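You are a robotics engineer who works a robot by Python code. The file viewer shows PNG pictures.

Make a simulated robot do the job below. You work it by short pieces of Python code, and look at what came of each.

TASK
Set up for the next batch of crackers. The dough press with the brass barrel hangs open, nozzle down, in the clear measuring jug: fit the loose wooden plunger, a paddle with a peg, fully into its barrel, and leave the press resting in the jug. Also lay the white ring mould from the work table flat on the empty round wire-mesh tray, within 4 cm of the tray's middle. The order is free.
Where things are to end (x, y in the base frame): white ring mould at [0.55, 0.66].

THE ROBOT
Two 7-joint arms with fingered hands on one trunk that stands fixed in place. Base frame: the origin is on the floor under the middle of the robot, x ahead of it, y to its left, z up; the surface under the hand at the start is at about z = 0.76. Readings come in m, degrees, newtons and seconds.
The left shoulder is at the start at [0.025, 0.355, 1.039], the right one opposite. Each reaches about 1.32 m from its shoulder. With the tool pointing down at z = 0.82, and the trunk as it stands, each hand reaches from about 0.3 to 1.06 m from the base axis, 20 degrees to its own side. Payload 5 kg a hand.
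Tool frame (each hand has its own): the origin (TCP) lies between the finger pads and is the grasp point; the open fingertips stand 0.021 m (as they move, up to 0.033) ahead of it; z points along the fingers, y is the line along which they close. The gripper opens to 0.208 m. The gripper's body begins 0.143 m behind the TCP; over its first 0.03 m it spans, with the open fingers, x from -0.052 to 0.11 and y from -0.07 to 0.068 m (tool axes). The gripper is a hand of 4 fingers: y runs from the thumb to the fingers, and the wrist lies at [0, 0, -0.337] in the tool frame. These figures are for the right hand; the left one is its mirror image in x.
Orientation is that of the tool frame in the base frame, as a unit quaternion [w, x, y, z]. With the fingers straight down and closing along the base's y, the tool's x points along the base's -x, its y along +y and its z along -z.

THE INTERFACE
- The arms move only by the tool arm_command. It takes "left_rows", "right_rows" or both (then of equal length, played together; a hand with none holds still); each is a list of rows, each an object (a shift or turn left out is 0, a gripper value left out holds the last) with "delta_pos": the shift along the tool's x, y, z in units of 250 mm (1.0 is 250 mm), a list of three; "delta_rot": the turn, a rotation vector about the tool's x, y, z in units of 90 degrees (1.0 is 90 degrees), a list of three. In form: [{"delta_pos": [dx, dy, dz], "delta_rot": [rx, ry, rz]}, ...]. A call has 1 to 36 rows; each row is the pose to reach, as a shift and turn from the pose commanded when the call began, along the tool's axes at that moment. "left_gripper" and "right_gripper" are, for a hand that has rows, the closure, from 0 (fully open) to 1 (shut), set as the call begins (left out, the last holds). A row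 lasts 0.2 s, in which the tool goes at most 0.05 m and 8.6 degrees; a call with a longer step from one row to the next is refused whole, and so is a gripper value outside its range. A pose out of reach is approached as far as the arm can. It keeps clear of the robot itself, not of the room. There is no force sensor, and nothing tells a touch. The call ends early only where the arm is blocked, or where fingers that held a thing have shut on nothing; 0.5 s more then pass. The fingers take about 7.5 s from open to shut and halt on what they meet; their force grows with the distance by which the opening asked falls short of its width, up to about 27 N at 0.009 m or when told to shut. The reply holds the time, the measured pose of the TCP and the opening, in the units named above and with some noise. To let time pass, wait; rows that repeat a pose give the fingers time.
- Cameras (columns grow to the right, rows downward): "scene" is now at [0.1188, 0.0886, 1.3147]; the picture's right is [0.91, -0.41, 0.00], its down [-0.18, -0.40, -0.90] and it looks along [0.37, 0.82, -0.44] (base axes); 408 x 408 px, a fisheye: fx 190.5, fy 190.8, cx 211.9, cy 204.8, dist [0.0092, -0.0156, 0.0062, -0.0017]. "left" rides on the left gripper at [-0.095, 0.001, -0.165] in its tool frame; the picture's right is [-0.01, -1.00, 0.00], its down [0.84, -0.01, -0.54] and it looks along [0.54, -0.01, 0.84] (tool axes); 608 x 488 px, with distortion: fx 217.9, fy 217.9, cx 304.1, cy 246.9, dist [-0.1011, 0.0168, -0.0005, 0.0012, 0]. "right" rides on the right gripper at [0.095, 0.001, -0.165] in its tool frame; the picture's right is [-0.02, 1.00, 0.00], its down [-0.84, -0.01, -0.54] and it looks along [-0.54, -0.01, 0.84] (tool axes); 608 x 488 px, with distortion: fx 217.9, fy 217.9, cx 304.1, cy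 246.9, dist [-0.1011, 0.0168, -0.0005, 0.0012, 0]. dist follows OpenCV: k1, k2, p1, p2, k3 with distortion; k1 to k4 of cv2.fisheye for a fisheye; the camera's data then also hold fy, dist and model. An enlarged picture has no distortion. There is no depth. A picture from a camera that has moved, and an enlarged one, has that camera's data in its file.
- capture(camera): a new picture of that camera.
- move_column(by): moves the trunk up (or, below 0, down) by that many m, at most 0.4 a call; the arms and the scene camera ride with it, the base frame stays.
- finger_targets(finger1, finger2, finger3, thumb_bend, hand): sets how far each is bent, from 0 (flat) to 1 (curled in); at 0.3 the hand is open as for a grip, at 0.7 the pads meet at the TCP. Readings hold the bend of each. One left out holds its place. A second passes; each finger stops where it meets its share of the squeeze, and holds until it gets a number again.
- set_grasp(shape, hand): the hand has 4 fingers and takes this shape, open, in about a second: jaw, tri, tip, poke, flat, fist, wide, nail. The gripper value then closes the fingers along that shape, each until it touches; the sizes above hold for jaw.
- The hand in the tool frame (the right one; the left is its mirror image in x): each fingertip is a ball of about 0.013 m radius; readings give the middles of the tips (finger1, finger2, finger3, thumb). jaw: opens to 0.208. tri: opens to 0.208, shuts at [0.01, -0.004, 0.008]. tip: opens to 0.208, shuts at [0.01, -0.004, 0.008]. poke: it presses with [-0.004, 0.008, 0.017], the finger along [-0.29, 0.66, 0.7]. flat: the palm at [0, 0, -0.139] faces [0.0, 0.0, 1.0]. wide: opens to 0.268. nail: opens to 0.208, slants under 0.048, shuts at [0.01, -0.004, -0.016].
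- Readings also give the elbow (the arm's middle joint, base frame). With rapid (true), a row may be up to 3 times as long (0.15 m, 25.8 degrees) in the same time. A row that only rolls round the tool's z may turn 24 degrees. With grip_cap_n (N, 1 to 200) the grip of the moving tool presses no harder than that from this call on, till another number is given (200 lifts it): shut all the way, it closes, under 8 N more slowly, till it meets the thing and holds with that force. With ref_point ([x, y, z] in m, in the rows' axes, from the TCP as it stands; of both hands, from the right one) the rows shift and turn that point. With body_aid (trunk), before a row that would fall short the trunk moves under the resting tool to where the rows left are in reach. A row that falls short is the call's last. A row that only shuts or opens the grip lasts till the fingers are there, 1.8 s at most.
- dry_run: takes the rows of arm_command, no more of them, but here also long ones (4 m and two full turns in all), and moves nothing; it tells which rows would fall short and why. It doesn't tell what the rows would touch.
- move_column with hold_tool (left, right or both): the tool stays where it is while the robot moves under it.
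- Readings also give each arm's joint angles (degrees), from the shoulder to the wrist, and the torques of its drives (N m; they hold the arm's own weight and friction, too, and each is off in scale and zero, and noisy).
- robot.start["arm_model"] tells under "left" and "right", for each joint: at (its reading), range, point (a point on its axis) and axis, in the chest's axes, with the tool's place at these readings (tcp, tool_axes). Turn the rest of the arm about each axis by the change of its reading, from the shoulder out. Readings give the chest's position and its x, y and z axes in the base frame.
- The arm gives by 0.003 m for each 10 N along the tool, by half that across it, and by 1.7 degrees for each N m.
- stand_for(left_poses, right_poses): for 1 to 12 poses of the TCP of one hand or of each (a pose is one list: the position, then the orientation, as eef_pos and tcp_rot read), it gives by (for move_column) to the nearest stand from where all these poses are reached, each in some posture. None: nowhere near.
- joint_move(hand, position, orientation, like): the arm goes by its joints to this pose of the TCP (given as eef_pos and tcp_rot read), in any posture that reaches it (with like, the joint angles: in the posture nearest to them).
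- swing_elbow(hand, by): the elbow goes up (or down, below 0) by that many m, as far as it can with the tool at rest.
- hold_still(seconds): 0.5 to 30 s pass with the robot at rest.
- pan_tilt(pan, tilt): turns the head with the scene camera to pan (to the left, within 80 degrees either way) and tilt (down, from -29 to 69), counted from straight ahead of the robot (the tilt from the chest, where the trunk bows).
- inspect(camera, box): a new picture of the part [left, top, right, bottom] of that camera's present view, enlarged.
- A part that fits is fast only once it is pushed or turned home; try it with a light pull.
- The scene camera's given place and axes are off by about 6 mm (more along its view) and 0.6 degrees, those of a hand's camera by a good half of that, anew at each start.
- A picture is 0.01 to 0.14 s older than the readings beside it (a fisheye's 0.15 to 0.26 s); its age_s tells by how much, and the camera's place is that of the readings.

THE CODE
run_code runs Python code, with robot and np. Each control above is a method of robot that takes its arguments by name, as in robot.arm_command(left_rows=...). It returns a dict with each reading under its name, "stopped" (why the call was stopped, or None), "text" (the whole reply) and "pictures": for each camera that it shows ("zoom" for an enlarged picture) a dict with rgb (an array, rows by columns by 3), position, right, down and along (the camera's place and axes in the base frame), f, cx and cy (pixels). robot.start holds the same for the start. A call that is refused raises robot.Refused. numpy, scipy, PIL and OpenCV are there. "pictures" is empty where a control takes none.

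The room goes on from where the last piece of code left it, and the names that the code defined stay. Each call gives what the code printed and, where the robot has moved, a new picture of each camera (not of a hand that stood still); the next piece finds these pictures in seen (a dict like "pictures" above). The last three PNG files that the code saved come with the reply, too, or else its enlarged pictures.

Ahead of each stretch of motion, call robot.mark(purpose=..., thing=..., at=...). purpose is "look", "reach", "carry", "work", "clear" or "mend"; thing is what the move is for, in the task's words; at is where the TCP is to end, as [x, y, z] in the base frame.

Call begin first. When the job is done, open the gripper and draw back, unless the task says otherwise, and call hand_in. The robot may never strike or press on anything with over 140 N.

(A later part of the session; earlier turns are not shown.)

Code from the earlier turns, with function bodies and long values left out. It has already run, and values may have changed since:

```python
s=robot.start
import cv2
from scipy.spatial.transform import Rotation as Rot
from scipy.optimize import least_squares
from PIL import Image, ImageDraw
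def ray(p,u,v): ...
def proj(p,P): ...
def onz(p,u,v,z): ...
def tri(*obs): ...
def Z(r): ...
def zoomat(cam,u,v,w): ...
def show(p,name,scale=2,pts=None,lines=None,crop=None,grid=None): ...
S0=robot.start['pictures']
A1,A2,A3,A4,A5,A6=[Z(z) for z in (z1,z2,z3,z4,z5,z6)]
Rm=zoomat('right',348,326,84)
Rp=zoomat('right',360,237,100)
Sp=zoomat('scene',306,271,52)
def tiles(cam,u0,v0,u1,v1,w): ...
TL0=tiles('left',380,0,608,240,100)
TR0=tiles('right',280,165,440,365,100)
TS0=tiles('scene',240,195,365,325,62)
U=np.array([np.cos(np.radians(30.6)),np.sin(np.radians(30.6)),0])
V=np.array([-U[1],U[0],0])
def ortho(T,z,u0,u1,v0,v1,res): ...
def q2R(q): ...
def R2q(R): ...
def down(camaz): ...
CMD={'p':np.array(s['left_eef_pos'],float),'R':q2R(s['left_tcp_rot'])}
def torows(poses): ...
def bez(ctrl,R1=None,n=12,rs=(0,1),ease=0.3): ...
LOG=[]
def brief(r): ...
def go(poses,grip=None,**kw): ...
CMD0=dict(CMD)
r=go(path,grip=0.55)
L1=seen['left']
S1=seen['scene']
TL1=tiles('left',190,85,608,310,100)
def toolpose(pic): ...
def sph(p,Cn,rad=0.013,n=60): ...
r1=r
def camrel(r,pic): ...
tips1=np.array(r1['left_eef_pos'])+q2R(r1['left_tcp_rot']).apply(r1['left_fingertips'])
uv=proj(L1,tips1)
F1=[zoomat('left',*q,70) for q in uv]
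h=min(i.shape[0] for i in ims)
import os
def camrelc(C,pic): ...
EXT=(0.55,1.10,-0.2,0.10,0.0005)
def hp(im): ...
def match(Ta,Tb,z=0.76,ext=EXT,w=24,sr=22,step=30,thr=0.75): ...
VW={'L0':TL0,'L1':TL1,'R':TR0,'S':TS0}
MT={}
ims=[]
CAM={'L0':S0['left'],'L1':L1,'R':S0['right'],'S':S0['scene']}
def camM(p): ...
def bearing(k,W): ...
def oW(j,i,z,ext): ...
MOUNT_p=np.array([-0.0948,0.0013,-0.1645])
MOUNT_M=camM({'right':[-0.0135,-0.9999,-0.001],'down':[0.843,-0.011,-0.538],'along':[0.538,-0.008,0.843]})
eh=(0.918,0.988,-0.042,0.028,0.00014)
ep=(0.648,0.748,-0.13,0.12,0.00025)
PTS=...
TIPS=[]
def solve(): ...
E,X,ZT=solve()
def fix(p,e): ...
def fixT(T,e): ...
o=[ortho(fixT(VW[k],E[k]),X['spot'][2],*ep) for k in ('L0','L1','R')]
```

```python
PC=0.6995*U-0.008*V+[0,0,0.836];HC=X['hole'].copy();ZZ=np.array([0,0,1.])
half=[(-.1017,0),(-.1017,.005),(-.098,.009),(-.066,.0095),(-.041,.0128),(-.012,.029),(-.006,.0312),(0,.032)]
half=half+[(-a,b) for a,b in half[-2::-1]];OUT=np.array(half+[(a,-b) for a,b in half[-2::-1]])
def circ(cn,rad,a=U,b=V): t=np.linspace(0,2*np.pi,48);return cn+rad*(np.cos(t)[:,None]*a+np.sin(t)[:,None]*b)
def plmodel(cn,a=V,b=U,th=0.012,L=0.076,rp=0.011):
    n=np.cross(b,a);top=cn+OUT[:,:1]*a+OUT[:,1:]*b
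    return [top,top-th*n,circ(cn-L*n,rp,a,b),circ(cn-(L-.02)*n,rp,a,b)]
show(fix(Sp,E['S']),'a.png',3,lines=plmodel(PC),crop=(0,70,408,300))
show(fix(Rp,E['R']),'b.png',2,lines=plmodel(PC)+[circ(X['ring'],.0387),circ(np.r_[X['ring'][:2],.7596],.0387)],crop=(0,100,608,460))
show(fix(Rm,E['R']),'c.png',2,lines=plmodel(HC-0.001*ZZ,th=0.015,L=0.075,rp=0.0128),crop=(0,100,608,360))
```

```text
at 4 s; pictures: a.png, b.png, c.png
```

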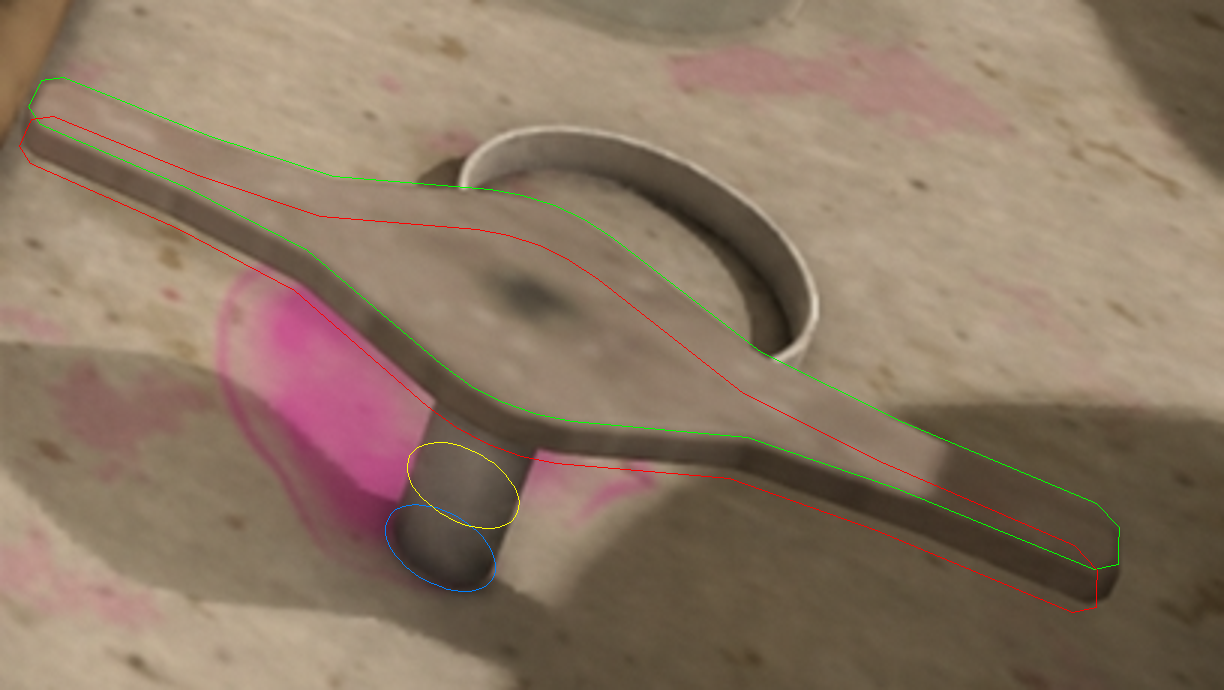

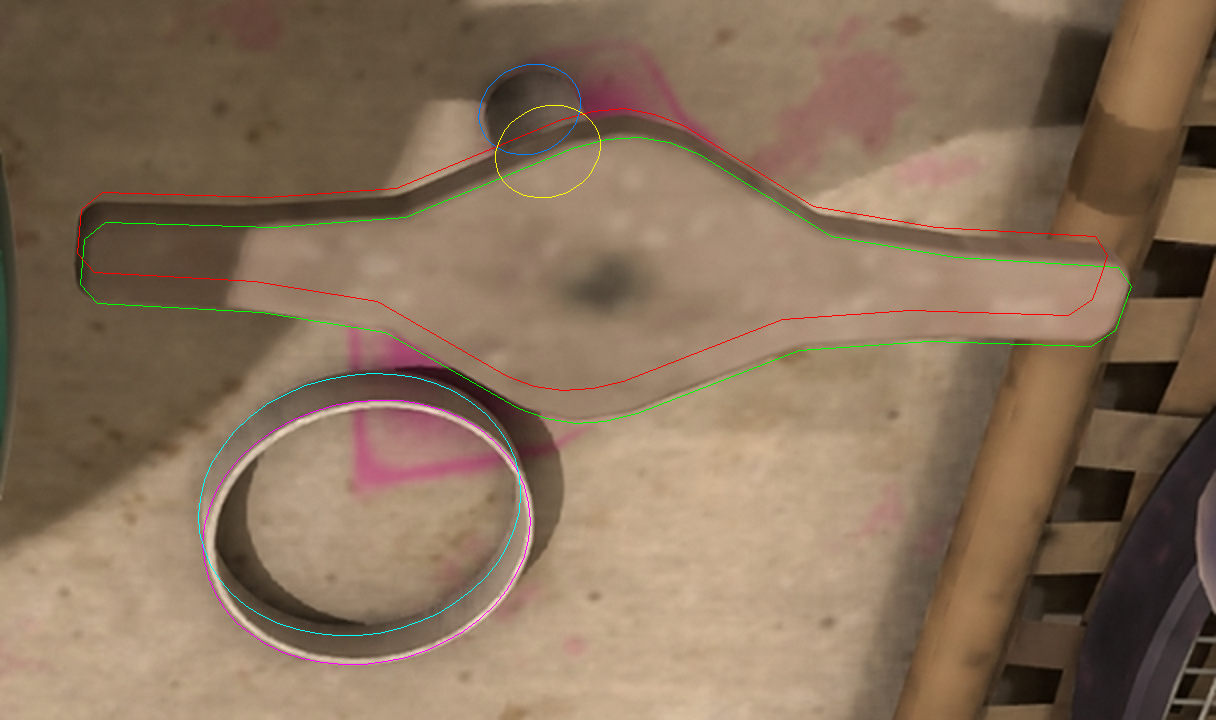

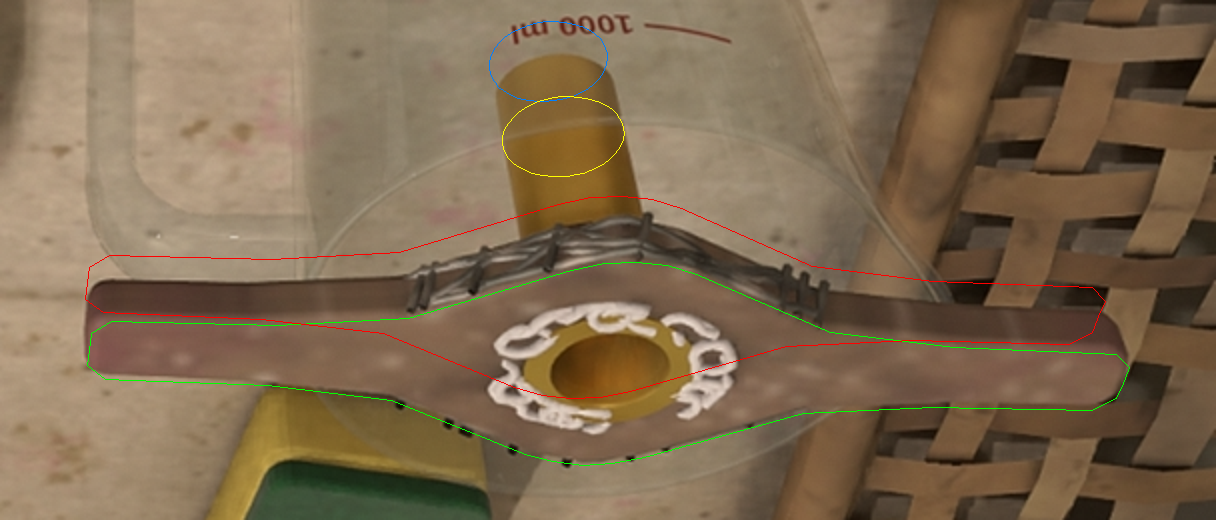

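```python
def toolfrom(pic):
    Rm_=camM(pic)@MOUNT_M.T;return pic['position']-Rm_@MOUNT_p,Rot.from_matrix(Rm_)
tp,tR=toolfrom(fix(L1,E['L1']-E['L']))
OFF=tp-CMD['p'];print('offset',OFF,np.degrees((CMD['R'].inv()*tR).as_rotvec()))
G=np.r_[PC[:2],0.8315+0.0084]-OFF
robot.mark(purpose='reach',thing='wooden plunger',at=list(map(float,G)))
r=go(bez([G+0.03*ZZ,G],down(120.75),n=8),grip=0.72)
L2=r['pictures']['left'] if 'left' in r['pictures'] else robot.capture(camera='left')['pictures']['left']
print(toolfrom(L2)[0]-CMD['p'])
TL2=tiles('left',240,70,370,320,100)
Image.fromarray(ortho(fixT(TL2,E['L']),0.836,0.63,0.77,-0.13,0.12,0.00025)).save('a.png')
Sg=zoomat('scene',306,271,52)
tips=toolfrom(L2)[0]+toolfrom(L2)[1].apply(r['left_fingertips'])
show(fix(Sg,E['S']),'b.png',3,lines=plmodel(PC,th=.009)[:2]+[sph(fix(Sg,E['S']),t) for t in tips],crop=(0,40,408,300))
```

```text
offset [-0.0007  0.0011 -0.0014] [ 0.0515 -0.1146  0.0591]
stopped None clock 6.2
left_eef_pos [0.6063, 0.3486, 0.8422]
left_tcp_rot [-0.001, 0.867, -0.497, -0.001]
left_width 0.058
left_bend [0.59, 0.59, 0.59, 0.59]
left_fingertips [[-0.029, 0.0421, 0.0078], [0.0288, 0.0424, 0.0084], [0.0293, -0.0425, 0.0078], [-0.0278, -0.0418, 0.009]]
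left_joint angles [-38.9, 138.2, 42.4, 113.9, -60.0, 69.6, 81.7]
left_joint torques [46.45, 13.86, 25.31, -11.47, 0.26, -0.41, 0.33]
left_elbow [0.3034, 0.6738, 1.3259]
chest position [0.0049, -0.0001, 1.04]
right_eef_pos [0.5486, 0.1577, 1.1039]
cmd [0.6069 0.348  0.8413] err [-0.0006  0.0006  0.0009] [ 0.043  -0.1564  0.3962]
[0.0002 0.0002 0.0008]
at 6 s; pictures: scene, left, a.png, b.png
```

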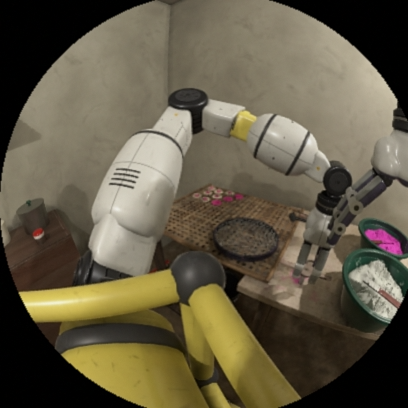

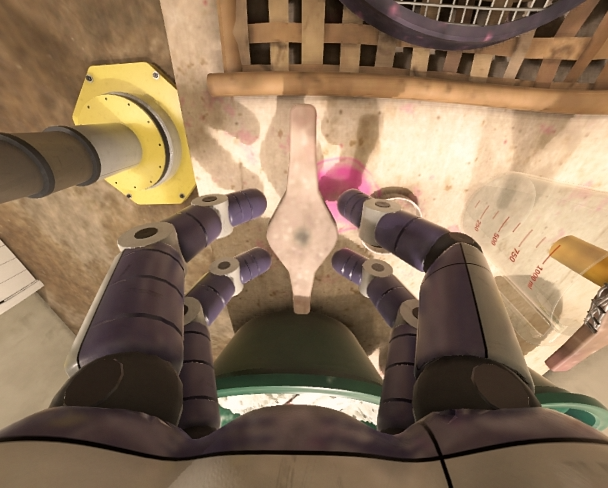

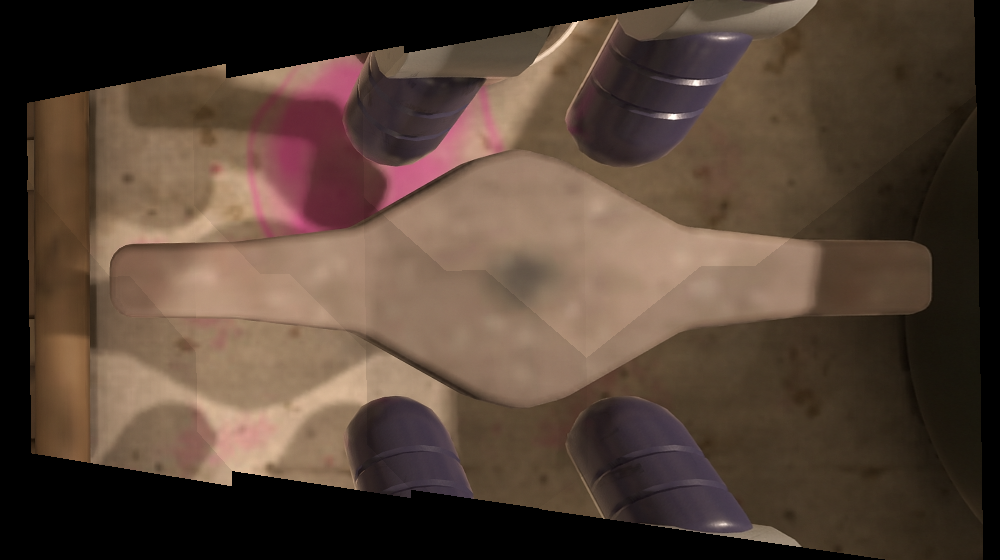

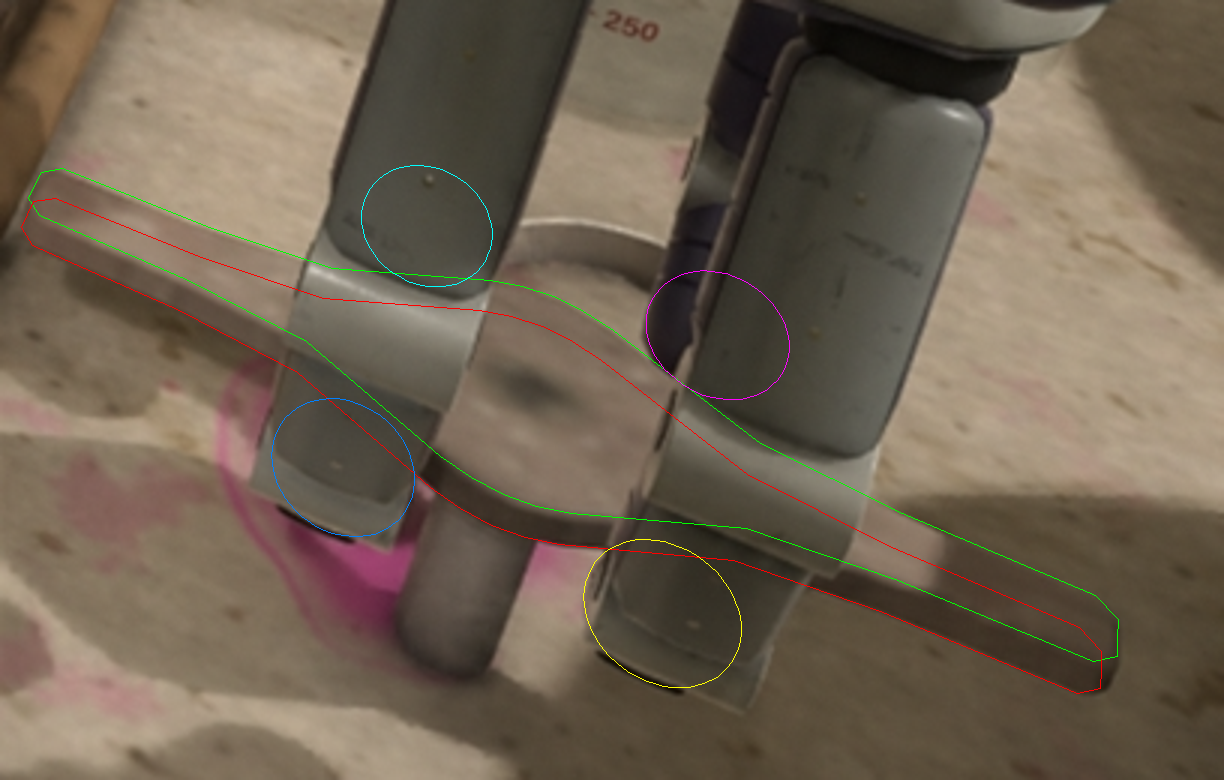

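```python
TL2b=tiles('left',190,85,608,310,110)
CAM['L2']=L2;VW['L2']=TL2b
for a in ('L0','L1','R'):
    m=match(VW[a],VW['L2']);MT[a,'L2']=m
    if len(m):d=m[:,1]-m[:,0];print(a,len(m),np.median(d@U),np.median(d@V),d.std(0))
# paddle top marks, in uncorrected views
o={k:ortho(VW[k],0.837,*ep) for k in ('L0','L1','L2','R')}
Hh={k:hp(cv2.resize(v,None,fx=.5,fy=.5,interpolation=cv2.INTER_AREA)) for k,v in o.items()}
for k in list(PTS):
    if k.startswith('pad'):del PTS[k]
for n,(j,i,wx,wy) in enumerate([(260,101,22,22),(98,102,24,9),(365,101,22,9),(280,128,12,10),(290,78,12,10)]):
    t=Hh['L1'][i-wy:i+wy+1,j-wx:j+wx+1];obs=[('L1',oW(2*j+.5,2*i+.5,.837,ep),.0003)]
    for k in ('L0','L2','R'):
        sr=16;m=cv2.matchTemplate(Hh[k][i-wy-sr:i+wy+sr+1,j-wx-sr:j+wx+sr+1],t,cv2.TM_CCOEFF_NORMED);y,x=np.unravel_index(m.argmax(),m.shape)
        if m.max()<0.75 or min(x,y)==0 or max(x,y)==2*sr: continue
        dy=(m[y-1,x]-m[y+1,x])/(2*(m[y-1,x]-2*m[y,x]+m[y+1,x]));dx=(m[y,x-1]-m[y,x+1])/(2*(m[y,x-1]-2*m[y,x]+m[y,x+1]))
        obs.append((k,oW(2*(j+x+dx-sr)+.5,2*(i+y+dy-sr)+.5,.837,ep),.0003));print(n,k,round(m.max(),2),round(x+dx-sr,1),round(y+dy-sr,1))
    if len(obs)>1:PTS['pad%d'%n]=obs
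E,X,ZT=solve()
for k,C in (('L0',CMD0),('L1',LOG[0][0]),('L2',LOG[1][0])):
    tp,tR=toolfrom(fix(CAM[k],E[k]-E['L']));print(k,tp,tp-C['p'],np.degrees((C['R'].inv()*tR).as_rotvec()),round(tp@U,4),round(tp@V,4))
```

```text
L0 56 0.003940433121722866 -0.005758819617330972 [0.0008 0.0007 0.    ]
L1 114 0.0021625448092818782 -0.001141093552112598 [0.0009 0.0015 0.    ]
R 62 0.00011055057868355922 -0.004350288234651056 [0.0013 0.0014 0.    ]
0 L2 0.98 3.7 -1.2
0 R 0.99 -8.1 -6.5
1 L2 0.75 2.7 -1.0
1 R 0.91 -6.9 -7.2
3 L2 0.95 3.4 -0.6
3 R 0.82 -7.5 -8.0
4 L2 0.98 3.9 -1.6
4 R 0.98 -8.0 -6.1
cost 106.53986560046683 1724 mount [ 2.1785 -1.2057 -0.0396] [ 0.1953  0.028  -0.1194] +- [0.4089 0.4016 0.8416] table 0.7612335465772058 0.0012557603264327722
L0 [ 0.795   0.1672 -0.2742] [ 0.0286  0.0688 -0.0013]
L1 [ 0.3836  0.3559 -0.4825] [ 0.0226 -0.0015  0.0047]
R [-2.4776 -2.6416 -0.6159] [-0.3465  0.1318 -0.3051]
S [-2.1261  1.0536  9.1739] [-0.6808  0.2703 -0.2991]
L2 [-0.3778 -1.2154  0.2513] [ 0.0283  0.0066 -0.0033]
hole [0.8207 0.4774 0.9175] uv 0.9494 -0.0069 +- [0.7223 0.676  1.028 ]
spot [0.6074 0.3496 0.8372] uv 0.7007 -0.0083 +- [0.6208 0.7246 1.2814]
ring [0.7108 0.3855 0.7726] uv 0.8081 -0.03 +- [1.0402 1.0277 1.83  ]
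pad0 [0.6063 0.3496 0.8378] uv 0.6999 -0.0077 +- [0.566  0.6897 1.201 ]
pad1 [0.5648 0.4184 0.8379] uv 0.6992 0.0726 +- [0.5084 0.6104 1.2474]
pad3 [0.6001 0.3342 0.8378] uv 0.6866 -0.0178 +- [0.5781 0.7203 1.1938]
pad4 [0.6238 0.3426 0.8377] uv 0.7114 -0.0226 +- [0.5856 0.6967 1.1979]
tipres [ 0.1953  0.4421 -0.2299  0.0815  0.0417 -0.0736 -0.3249 -0.0084  0.2326 -0.8577  0.4527  0.4862]
L0 [0.4737 0.6315 1.0687] [-0.0008 -0.0008 -0.001 ] [ 0.0114 -0.0249 -0.0422] 0.7292 0.3025
L1 [0.6039 0.3503 0.9142] [-0.0001  0.0009 -0.0008] [ 0.0692 -0.1062  0.0528] 0.6981 -0.0058
L2 [0.6062 0.3489 0.8412] [-0.0006  0.0009 -0.0001] [-0.0145 -0.1064  0.194 ] 0.6994 -0.0083
at 6 s; pictures: 113_zoom.png, 114_zoom.png, 115_zoom.png
```

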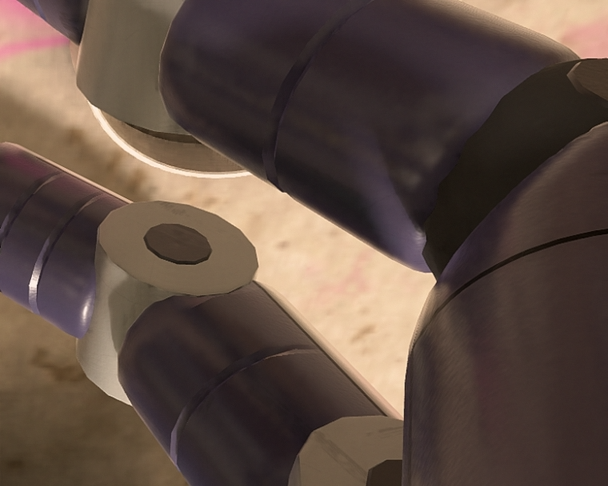

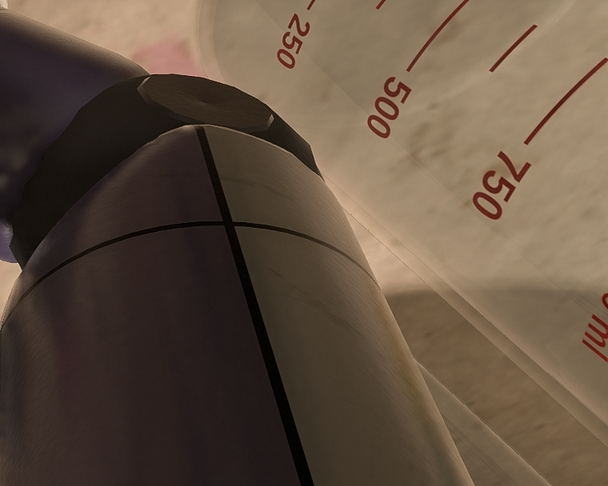

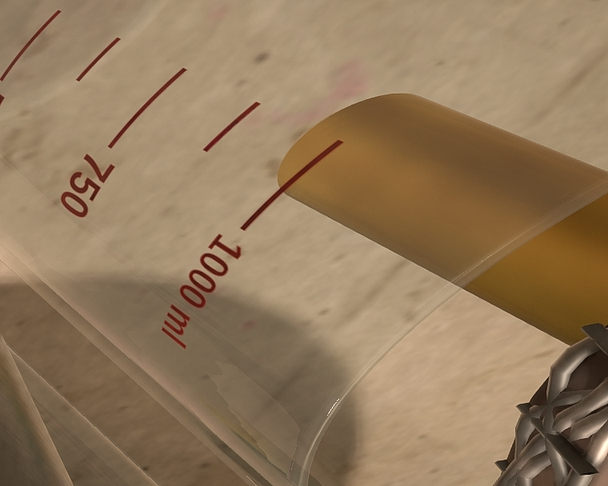

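```python
r=go([(CMD['p'],CMD['R'])],grip=1.0,grip_cap_n=20)
L3=robot.capture(camera='left')['pictures']['left']
TL3=tiles('left',240,70,370,320,100)
Image.fromarray(ortho(fixT(TL3,E['L']),0.8378,0.63,0.77,-0.13,0.12,0.00025)).save('a.png')
Sg=zoomat('scene',306,271,52)
PC[2]=0.8378
show(fix(Sg,E['S']),'b.png',3,lines=plmodel(PC,th=.009),crop=(0,40,408,300))
```

```text
stopped None clock 7.7
left_eef_pos [0.6063, 0.3486, 0.842]
left_tcp_rot [0.0, 0.867, -0.497, 0.0]
left_width 0.0392
left_bend [0.63, 0.63, 0.63, 0.63]
left_fingertips [[-0.0289, 0.0315, 0.0076], [0.0292, 0.0304, 0.0076], [0.0292, -0.031, 0.0076], [-0.0295, -0.0303, 0.0081]]
left_joint angles [-38.9, 138.1, 42.4, 114.0, -60.1, 69.5, 81.7]
left_joint torques [46.85, 14.85, 24.64, -12.1, 0.24, -0.35, 0.38]
left_elbow [0.2983, 0.6785, 1.3253]
chest position [0.0049, -0.0001, 1.04]
right_eef_pos [0.5485, 0.1577, 1.1039]
cmd [0.6069 0.348  0.8413] err [-0.0006  0.0006  0.0007] [-0.      0.      0.3962]
at 8 s; pictures: scene, left, a.png, b.png
```

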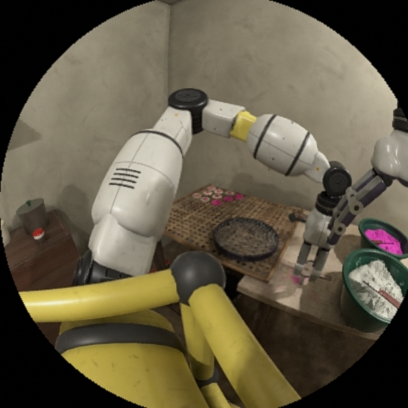

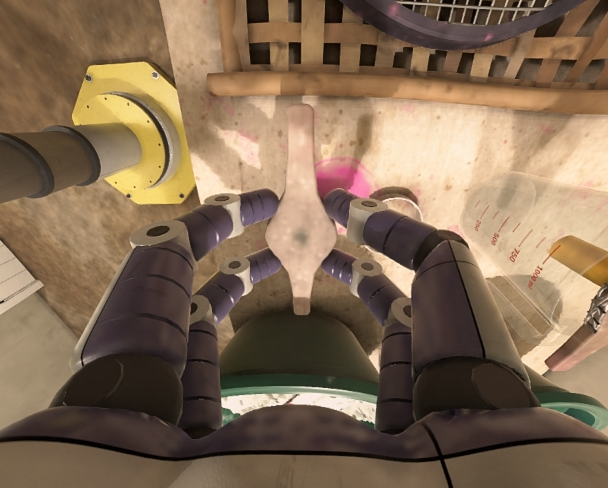

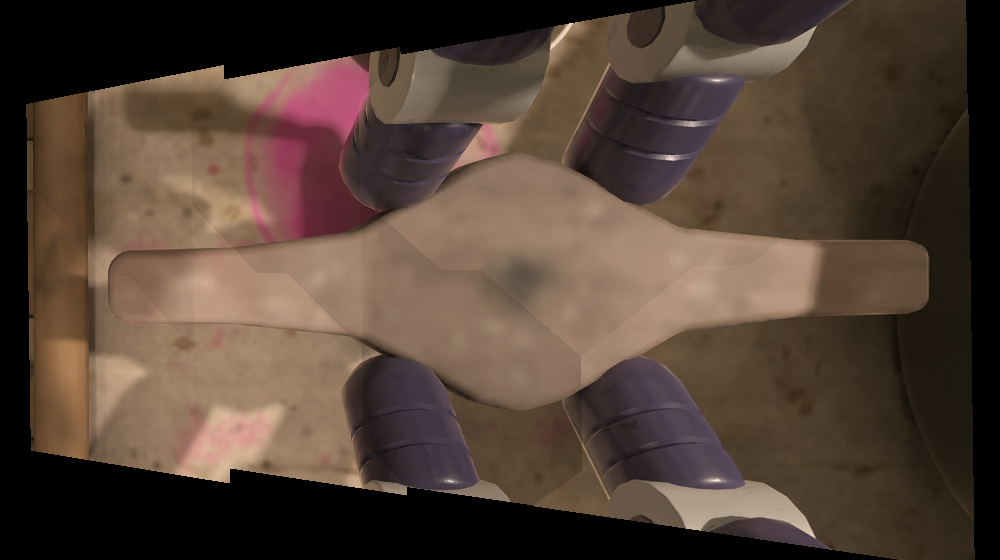

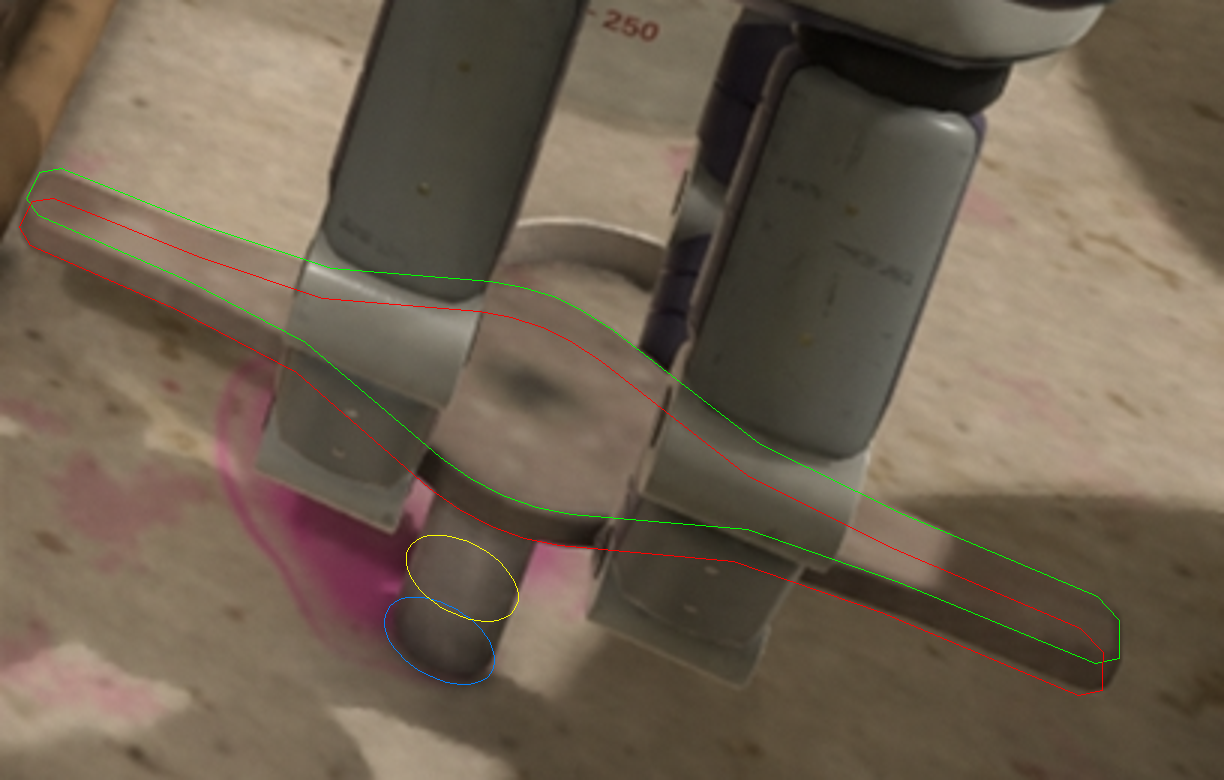

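```python
HC=X['hole'].copy()
Gc=CMD['p'].copy()
PEG0=0.6992*U-0.0080*V+[0,0,ZT]
T=Gc+(HC-PEG0)+0.010*ZZ
print(T)
path=bez([Gc+0.13*ZZ+0.015*V,Gc+0.23*ZZ+0.06*U+0.03*V,T+0.055*ZZ-0.01*U,T],down(120.1),n=18)
for p,R in path: print(round(p@U,3),round(p@V,3),round(p[2]-0.08,3))
print(robot.dry_run(left_rows=torows(path))['text'])
ok=all((p[2]-0.08>0.926) or (p@U<0.85) for p,R in path)
assert ok
robot.mark(purpose='carry',thing='wooden plunger',at=list(map(float,T)))
r=go(path)
L4=robot.capture(camera='left')['pictures']['left']
TL4=tiles('left',150,40,470,330,110)
Rh=zoomat('right',352,340,84);Sh=zoomat('scene',319,212,46)
show(fix(Rh,E['R']),'a.png',2,lines=[circ(HC,.0116),circ(HC+0.01*ZZ,.0108),circ(HC+0.04*ZZ,.0108)])
show(fix(Sh,E['S']),'b.png',2,lines=[circ(HC,.0116),circ(HC+0.01*ZZ,.0108),circ(HC+0.04*ZZ,.0108)])
Image.fromarray(ortho(fixT(TL4,E['L']),HC[2],0.85,1.05,-0.23,0.17,0.0004)).save('c.png')
```

```text
[0.8217 0.4764 1.0075]
0.7 -0.009 0.766
0.7 -0.008 0.775
0.701 -0.006 0.791
0.703 -0.004 0.811
0.709 -0.001 0.837
0.719 0.002 0.865
0.733 0.005 0.891
0.752 0.006 0.914
0.775 0.006 0.933
0.801 0.006 0.947
0.829 0.004 0.957
0.858 0.002 0.962
0.888 -0.001 0.962
0.913 -0.004 0.958
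0.932 -0.006 0.949
0.944 -0.008 0.94
0.949 -0.008 0.932
0.95 -0.008 0.928
every row is in reach
left fingertips at the last pose, as now bent (base frame): [[0.78, 0.486, 0.999], [0.809, 0.436, 0.999], [0.863, 0.467, 1.0], [0.832, 0.517, 0.999]]
stopped None clock 11.8
left_eef_pos [0.8207, 0.4746, 1.0069]
left_tcp_rot [0.0, 0.867, -0.498, -0.002]
left_width 0.0392
left_bend [0.63, 0.63, 0.63, 0.63]
left_fingertips [[-0.0289, 0.0315, 0.0076], [0.0292, 0.0304, 0.0076], [0.0292, -0.031, 0.0076], [-0.0295, -0.0303, 0.0081]]
left_joint angles [-48.0, 146.0, 50.2, 66.4, -54.6, 91.9, 51.4]
left_joint torques [61.19, 14.09, 25.29, -14.61, 0.04, -0.42, 0.26]
left_elbow [0.3725, 0.6155, 1.3069]
chest position [0.0049, -0.0001, 1.04]
right_eef_pos [0.5486, 0.1577, 1.1038]
cmd [0.8217 0.4764 1.0075] err [-0.001  -0.0018 -0.0006] [-0.1144 -0.1986 -0.1544]
at 12 s; pictures: scene, left, a.png, b.png, c.png
```

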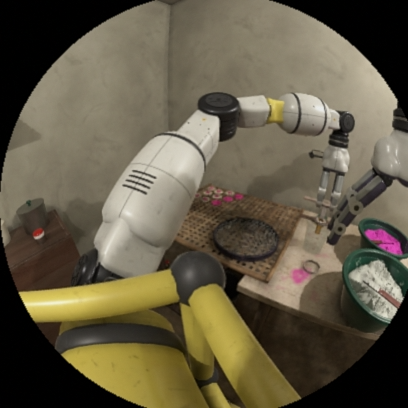

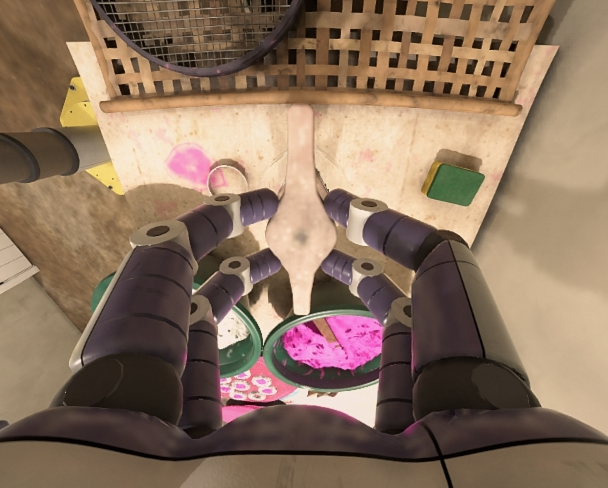

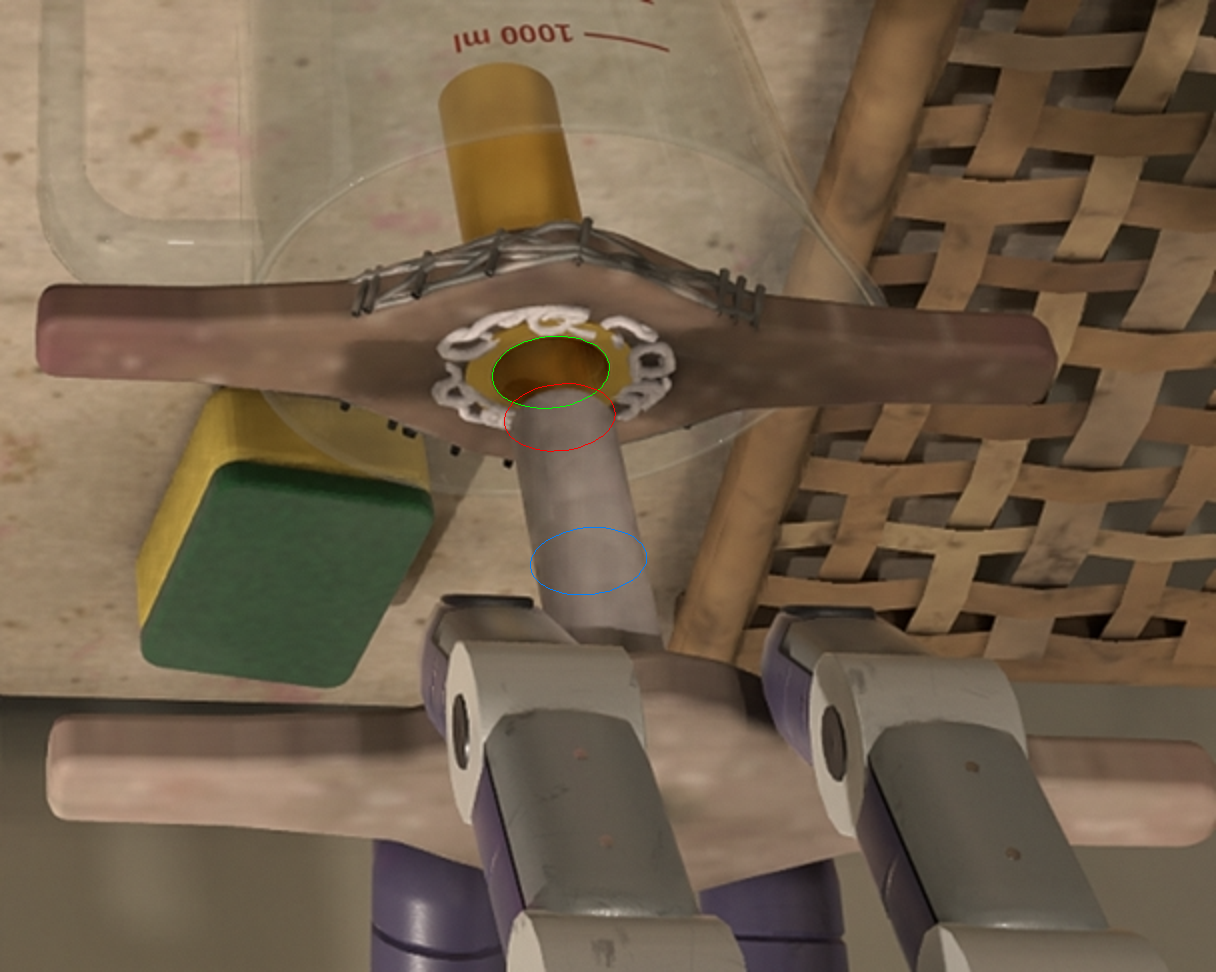

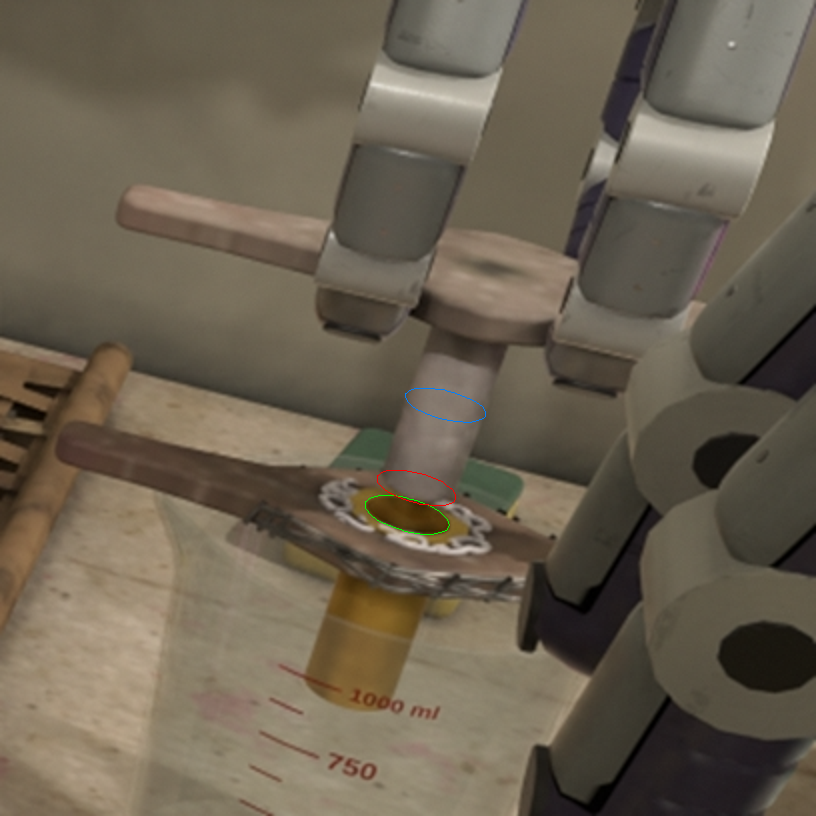

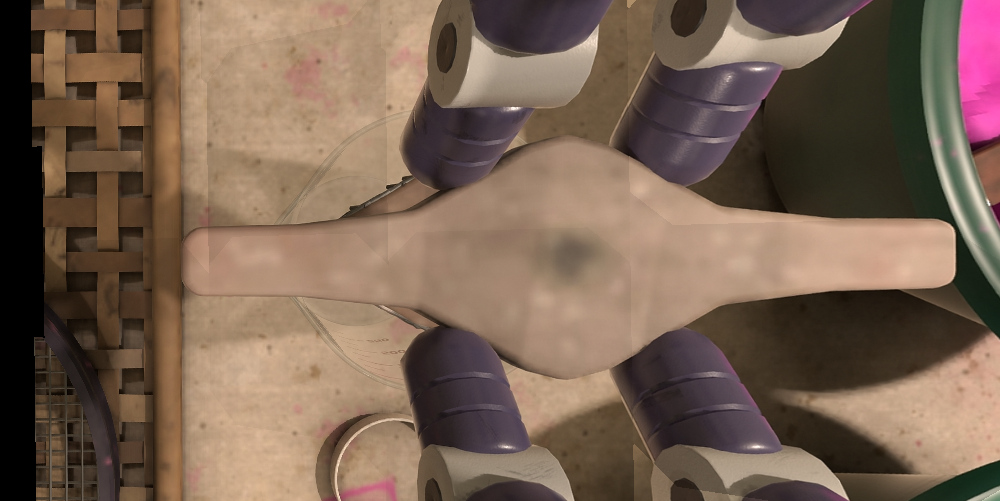

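```python
TL4=tiles('left',100,90,520,330,110)
CAM['L4']=L4;VW['L4']=TL4
for a in ('L0','L1','L2','R'):
    m=match(VW[a],VW['L4'],thr=0.8);
    if len(m):
        d=m[:,1]-m[:,0];m=m[np.linalg.norm(d-np.median(d,0),axis=1)<0.004];MT[a,'L4']=m;print(a,len(m),np.median(d@U),np.median(d@V),d.std(0))
E,X,ZT=solve()
for k,C in (('L0',CMD0),('L1',LOG[0][0]),('L2',LOG[1][0]),('L4',CMD)):
    tp,tR=toolfrom(fix(CAM[k],E[k]-E['L']));print(k,tp,tp-C['p'],np.degrees((C['R'].inv()*tR).as_rotvec()),round(tp@U,4),round(tp@V,4))
HC=X['hole']
e5=(0.905,0.995,-0.02,0.07,0.00015)
o=[ortho(fixT(VW[k],E[k]),HC[2]-0.001,*e5) for k in ('L4','L1')]
Image.fromarray(np.hstack(o)).save('a.png')
o=[ortho(fixT(VW['L2'],E['L2']),X['pad0'][2],*ep)]
c2=fix(L2,E['L2'])
for TT in (TL3,TL4):
    o.append(ortho([dict(p,position=c2['position'],right=c2['right'],down=c2['down'],along=c2['along']) for p in TT],X['pad0'][2],*ep))
Image.fromarray(np.vstack(o)).save('b.png')
```

```text
L0 70 0.0013060103952885751 -0.005514481934718795 [0.0003 0.0003 0.    ]
L1 88 -0.0004951014582766421 -0.0007604353204369587 [0.0002 0.0003 0.    ]
L2 55 -0.0024922845615073857 0.00028028956055639923 [0.0009 0.0008 0.    ]
R 96 -0.0039659313932061836 -0.005276707366108871 [0.0006 0.0013 0.    ]
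cost 131.53929956146308 2348 mount [ 2.1751 -1.1724 -0.0997] [ 0.2107  0.0179 -0.0761] +- [0.3527 0.3851 0.8042] table 0.7610829828326781 0.0011234865621053726
L0 [ 0.7832  0.2625 -0.5947] [ 0.0414  0.0651 -0.021 ]
L1 [ 0.4384  0.4936 -0.4808] [ 0.003  -0.0027  0.002 ]
R [-2.5615 -2.6829 -1.1417] [-0.3459  0.0993 -0.2735]
S [-2.6704  0.7979  8.7928] [-0.6845  0.3134 -0.2864]
L2 [-0.2982 -1.108   0.3211] [ 0.0083  0.0046 -0.008 ]
L4 [-0.2094 -0.4135  0.2238] [ 0.0355 -0.0038  0.0348]
hole [0.8211 0.4771 0.9176] uv 0.9497 -0.0073 +- [0.5734 0.5591 0.9602]
spot [0.6075 0.3494 0.8371] uv 0.7008 -0.0085 +- [0.5891 0.6867 1.1961]
ring [0.7111 0.3853 0.7725] uv 0.8082 -0.0303 +- [0.9885 0.9937 1.7466]
pad0 [0.6065 0.3495 0.8378] uv 0.6999 -0.0079 +- [0.5316 0.6497 1.1105]
pad1 [0.565  0.4183 0.8378] uv 0.6993 0.0725 +- [0.4914 0.5913 1.1596]
pad3 [0.6002 0.334  0.8377] uv 0.6866 -0.018 +- [0.5428 0.6743 1.1033]
pad4 [0.624  0.3425 0.8377] uv 0.7114 -0.0229 +- [0.5423 0.6537 1.107 ]
tipres [ 0.2137  0.5147 -0.2623  0.1267  0.1049 -0.1283 -0.2981 -0.03    0.2058 -0.8702  0.4371  0.4856]
L0 [0.4737 0.6316 1.069 ] [-0.0008 -0.0007 -0.0007] [-0.0025 -0.0375 -0.0569] 0.7293 0.3025
L1 [0.604  0.3502 0.9143] [ 0.      0.0008 -0.0007] [ 0.0671 -0.0865  0.0512] 0.6982 -0.006
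L2 [0.6064 0.3488 0.8412] [-0.0005  0.0008 -0.0001] [-0.0185 -0.0863  0.1911] 0.6995 -0.0084
L4 [0.8199 0.4762 1.0071] [-0.0017 -0.0002 -0.0004] [-0.1536 -0.1019 -0.2825] 0.9482 -0.0075
at 12 s; pictures: a.png, b.png
```

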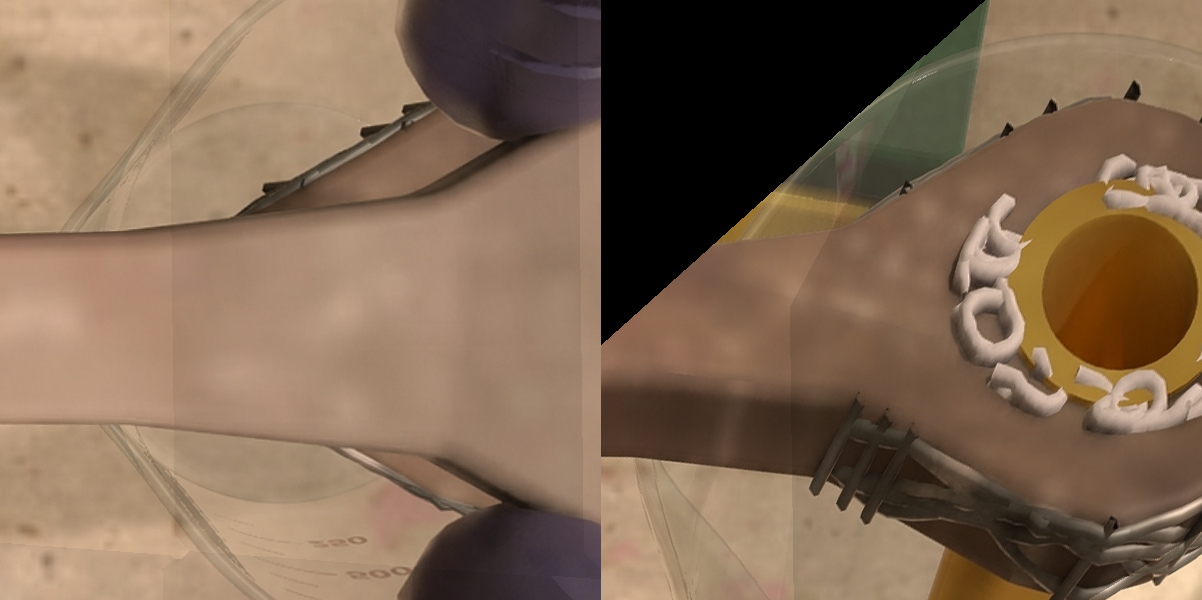

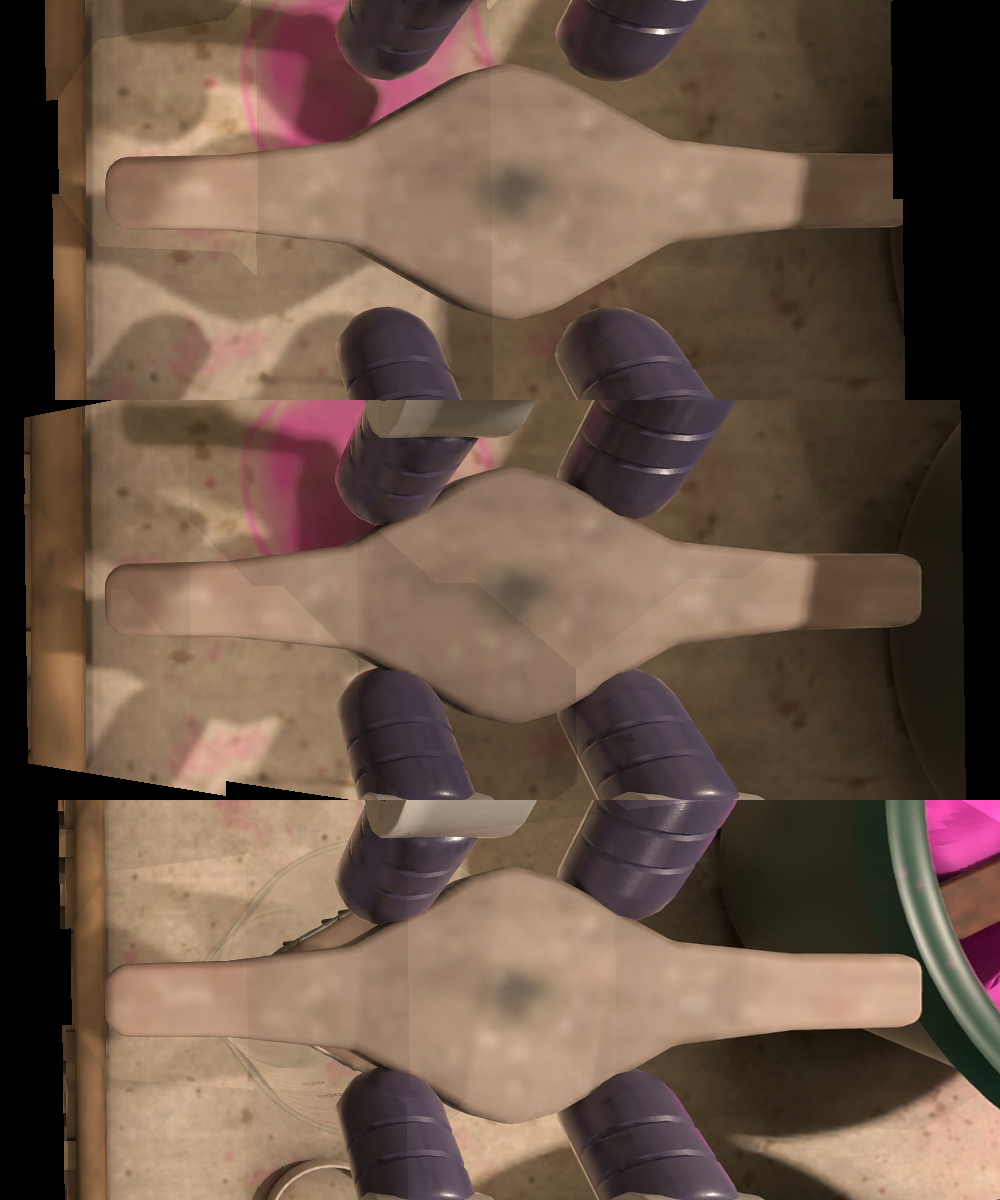

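```python
T=CMD['p'].copy();T1=T+0.0014*U+0.0001*V
Rr=CMD['R']
path=[(T1-dz*ZZ,Rr) for dz in (0.002,0.005,0.008,0.011,0.015,0.020,0.026,0.032,0.036)]
print(robot.dry_run(left_rows=torows(path+[(T1-0.085*ZZ,Rr)]))['text'])
robot.mark(purpose='work',thing='wooden plunger into the barrel',at=list(map(float,T1-0.078*ZZ)))
r=go(path)
def check(n=''):
    global Rh,Sh
    Rh=zoomat('right',350,334,90);Sh=zoomat('scene',319,217,46)
    pm=plmodel(HC-0.001*ZZ,th=0.010,L=0.066,rp=0.0128)
    show(fix(Rh,E['R']),'a.png',2,lines=[pm[0],pm[2]])
    show(fix(Sh,E['S']),'b.png',2,lines=[pm[0],pm[2]])
check()
```

```text
every row is in reach
left fingertips at the last pose, as now bent (base frame): [[0.781, 0.487, 0.914], [0.81, 0.436, 0.914], [0.864, 0.467, 0.915], [0.833, 0.518, 0.914]]
stopped None clock 14.0
left_eef_pos [0.8214, 0.4738, 0.9905]
left_tcp_rot [-0.004, 0.867, -0.498, 0.003]
left_width 0.0412
left_bend [0.63, 0.63, 0.64, 0.63]
left_fingertips [[-0.0288, 0.0317, 0.0072], [0.0289, 0.0322, 0.007], [0.0294, -0.0305, 0.0053], [-0.0293, -0.0282, 0.0059]]
left_joint angles [-48.7, 145.3, 50.3, 68.2, -55.7, 90.0, 52.4]
left_joint torques [31.77, 9.34, 7.92, -5.43, -1.26, -0.8, 0.36]
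left_elbow [0.3751, 0.6214, 1.3049]
chest position [0.0032, -0.0006, 1.04]
right_eef_pos [0.5481, 0.1567, 1.1039]
cmd [0.8228 0.4772 0.9715] err [-0.0014 -0.0034  0.019 ] [ 0.5689  0.069  -0.1544]
at 14 s; pictures: scene, left, a.png, b.png
```

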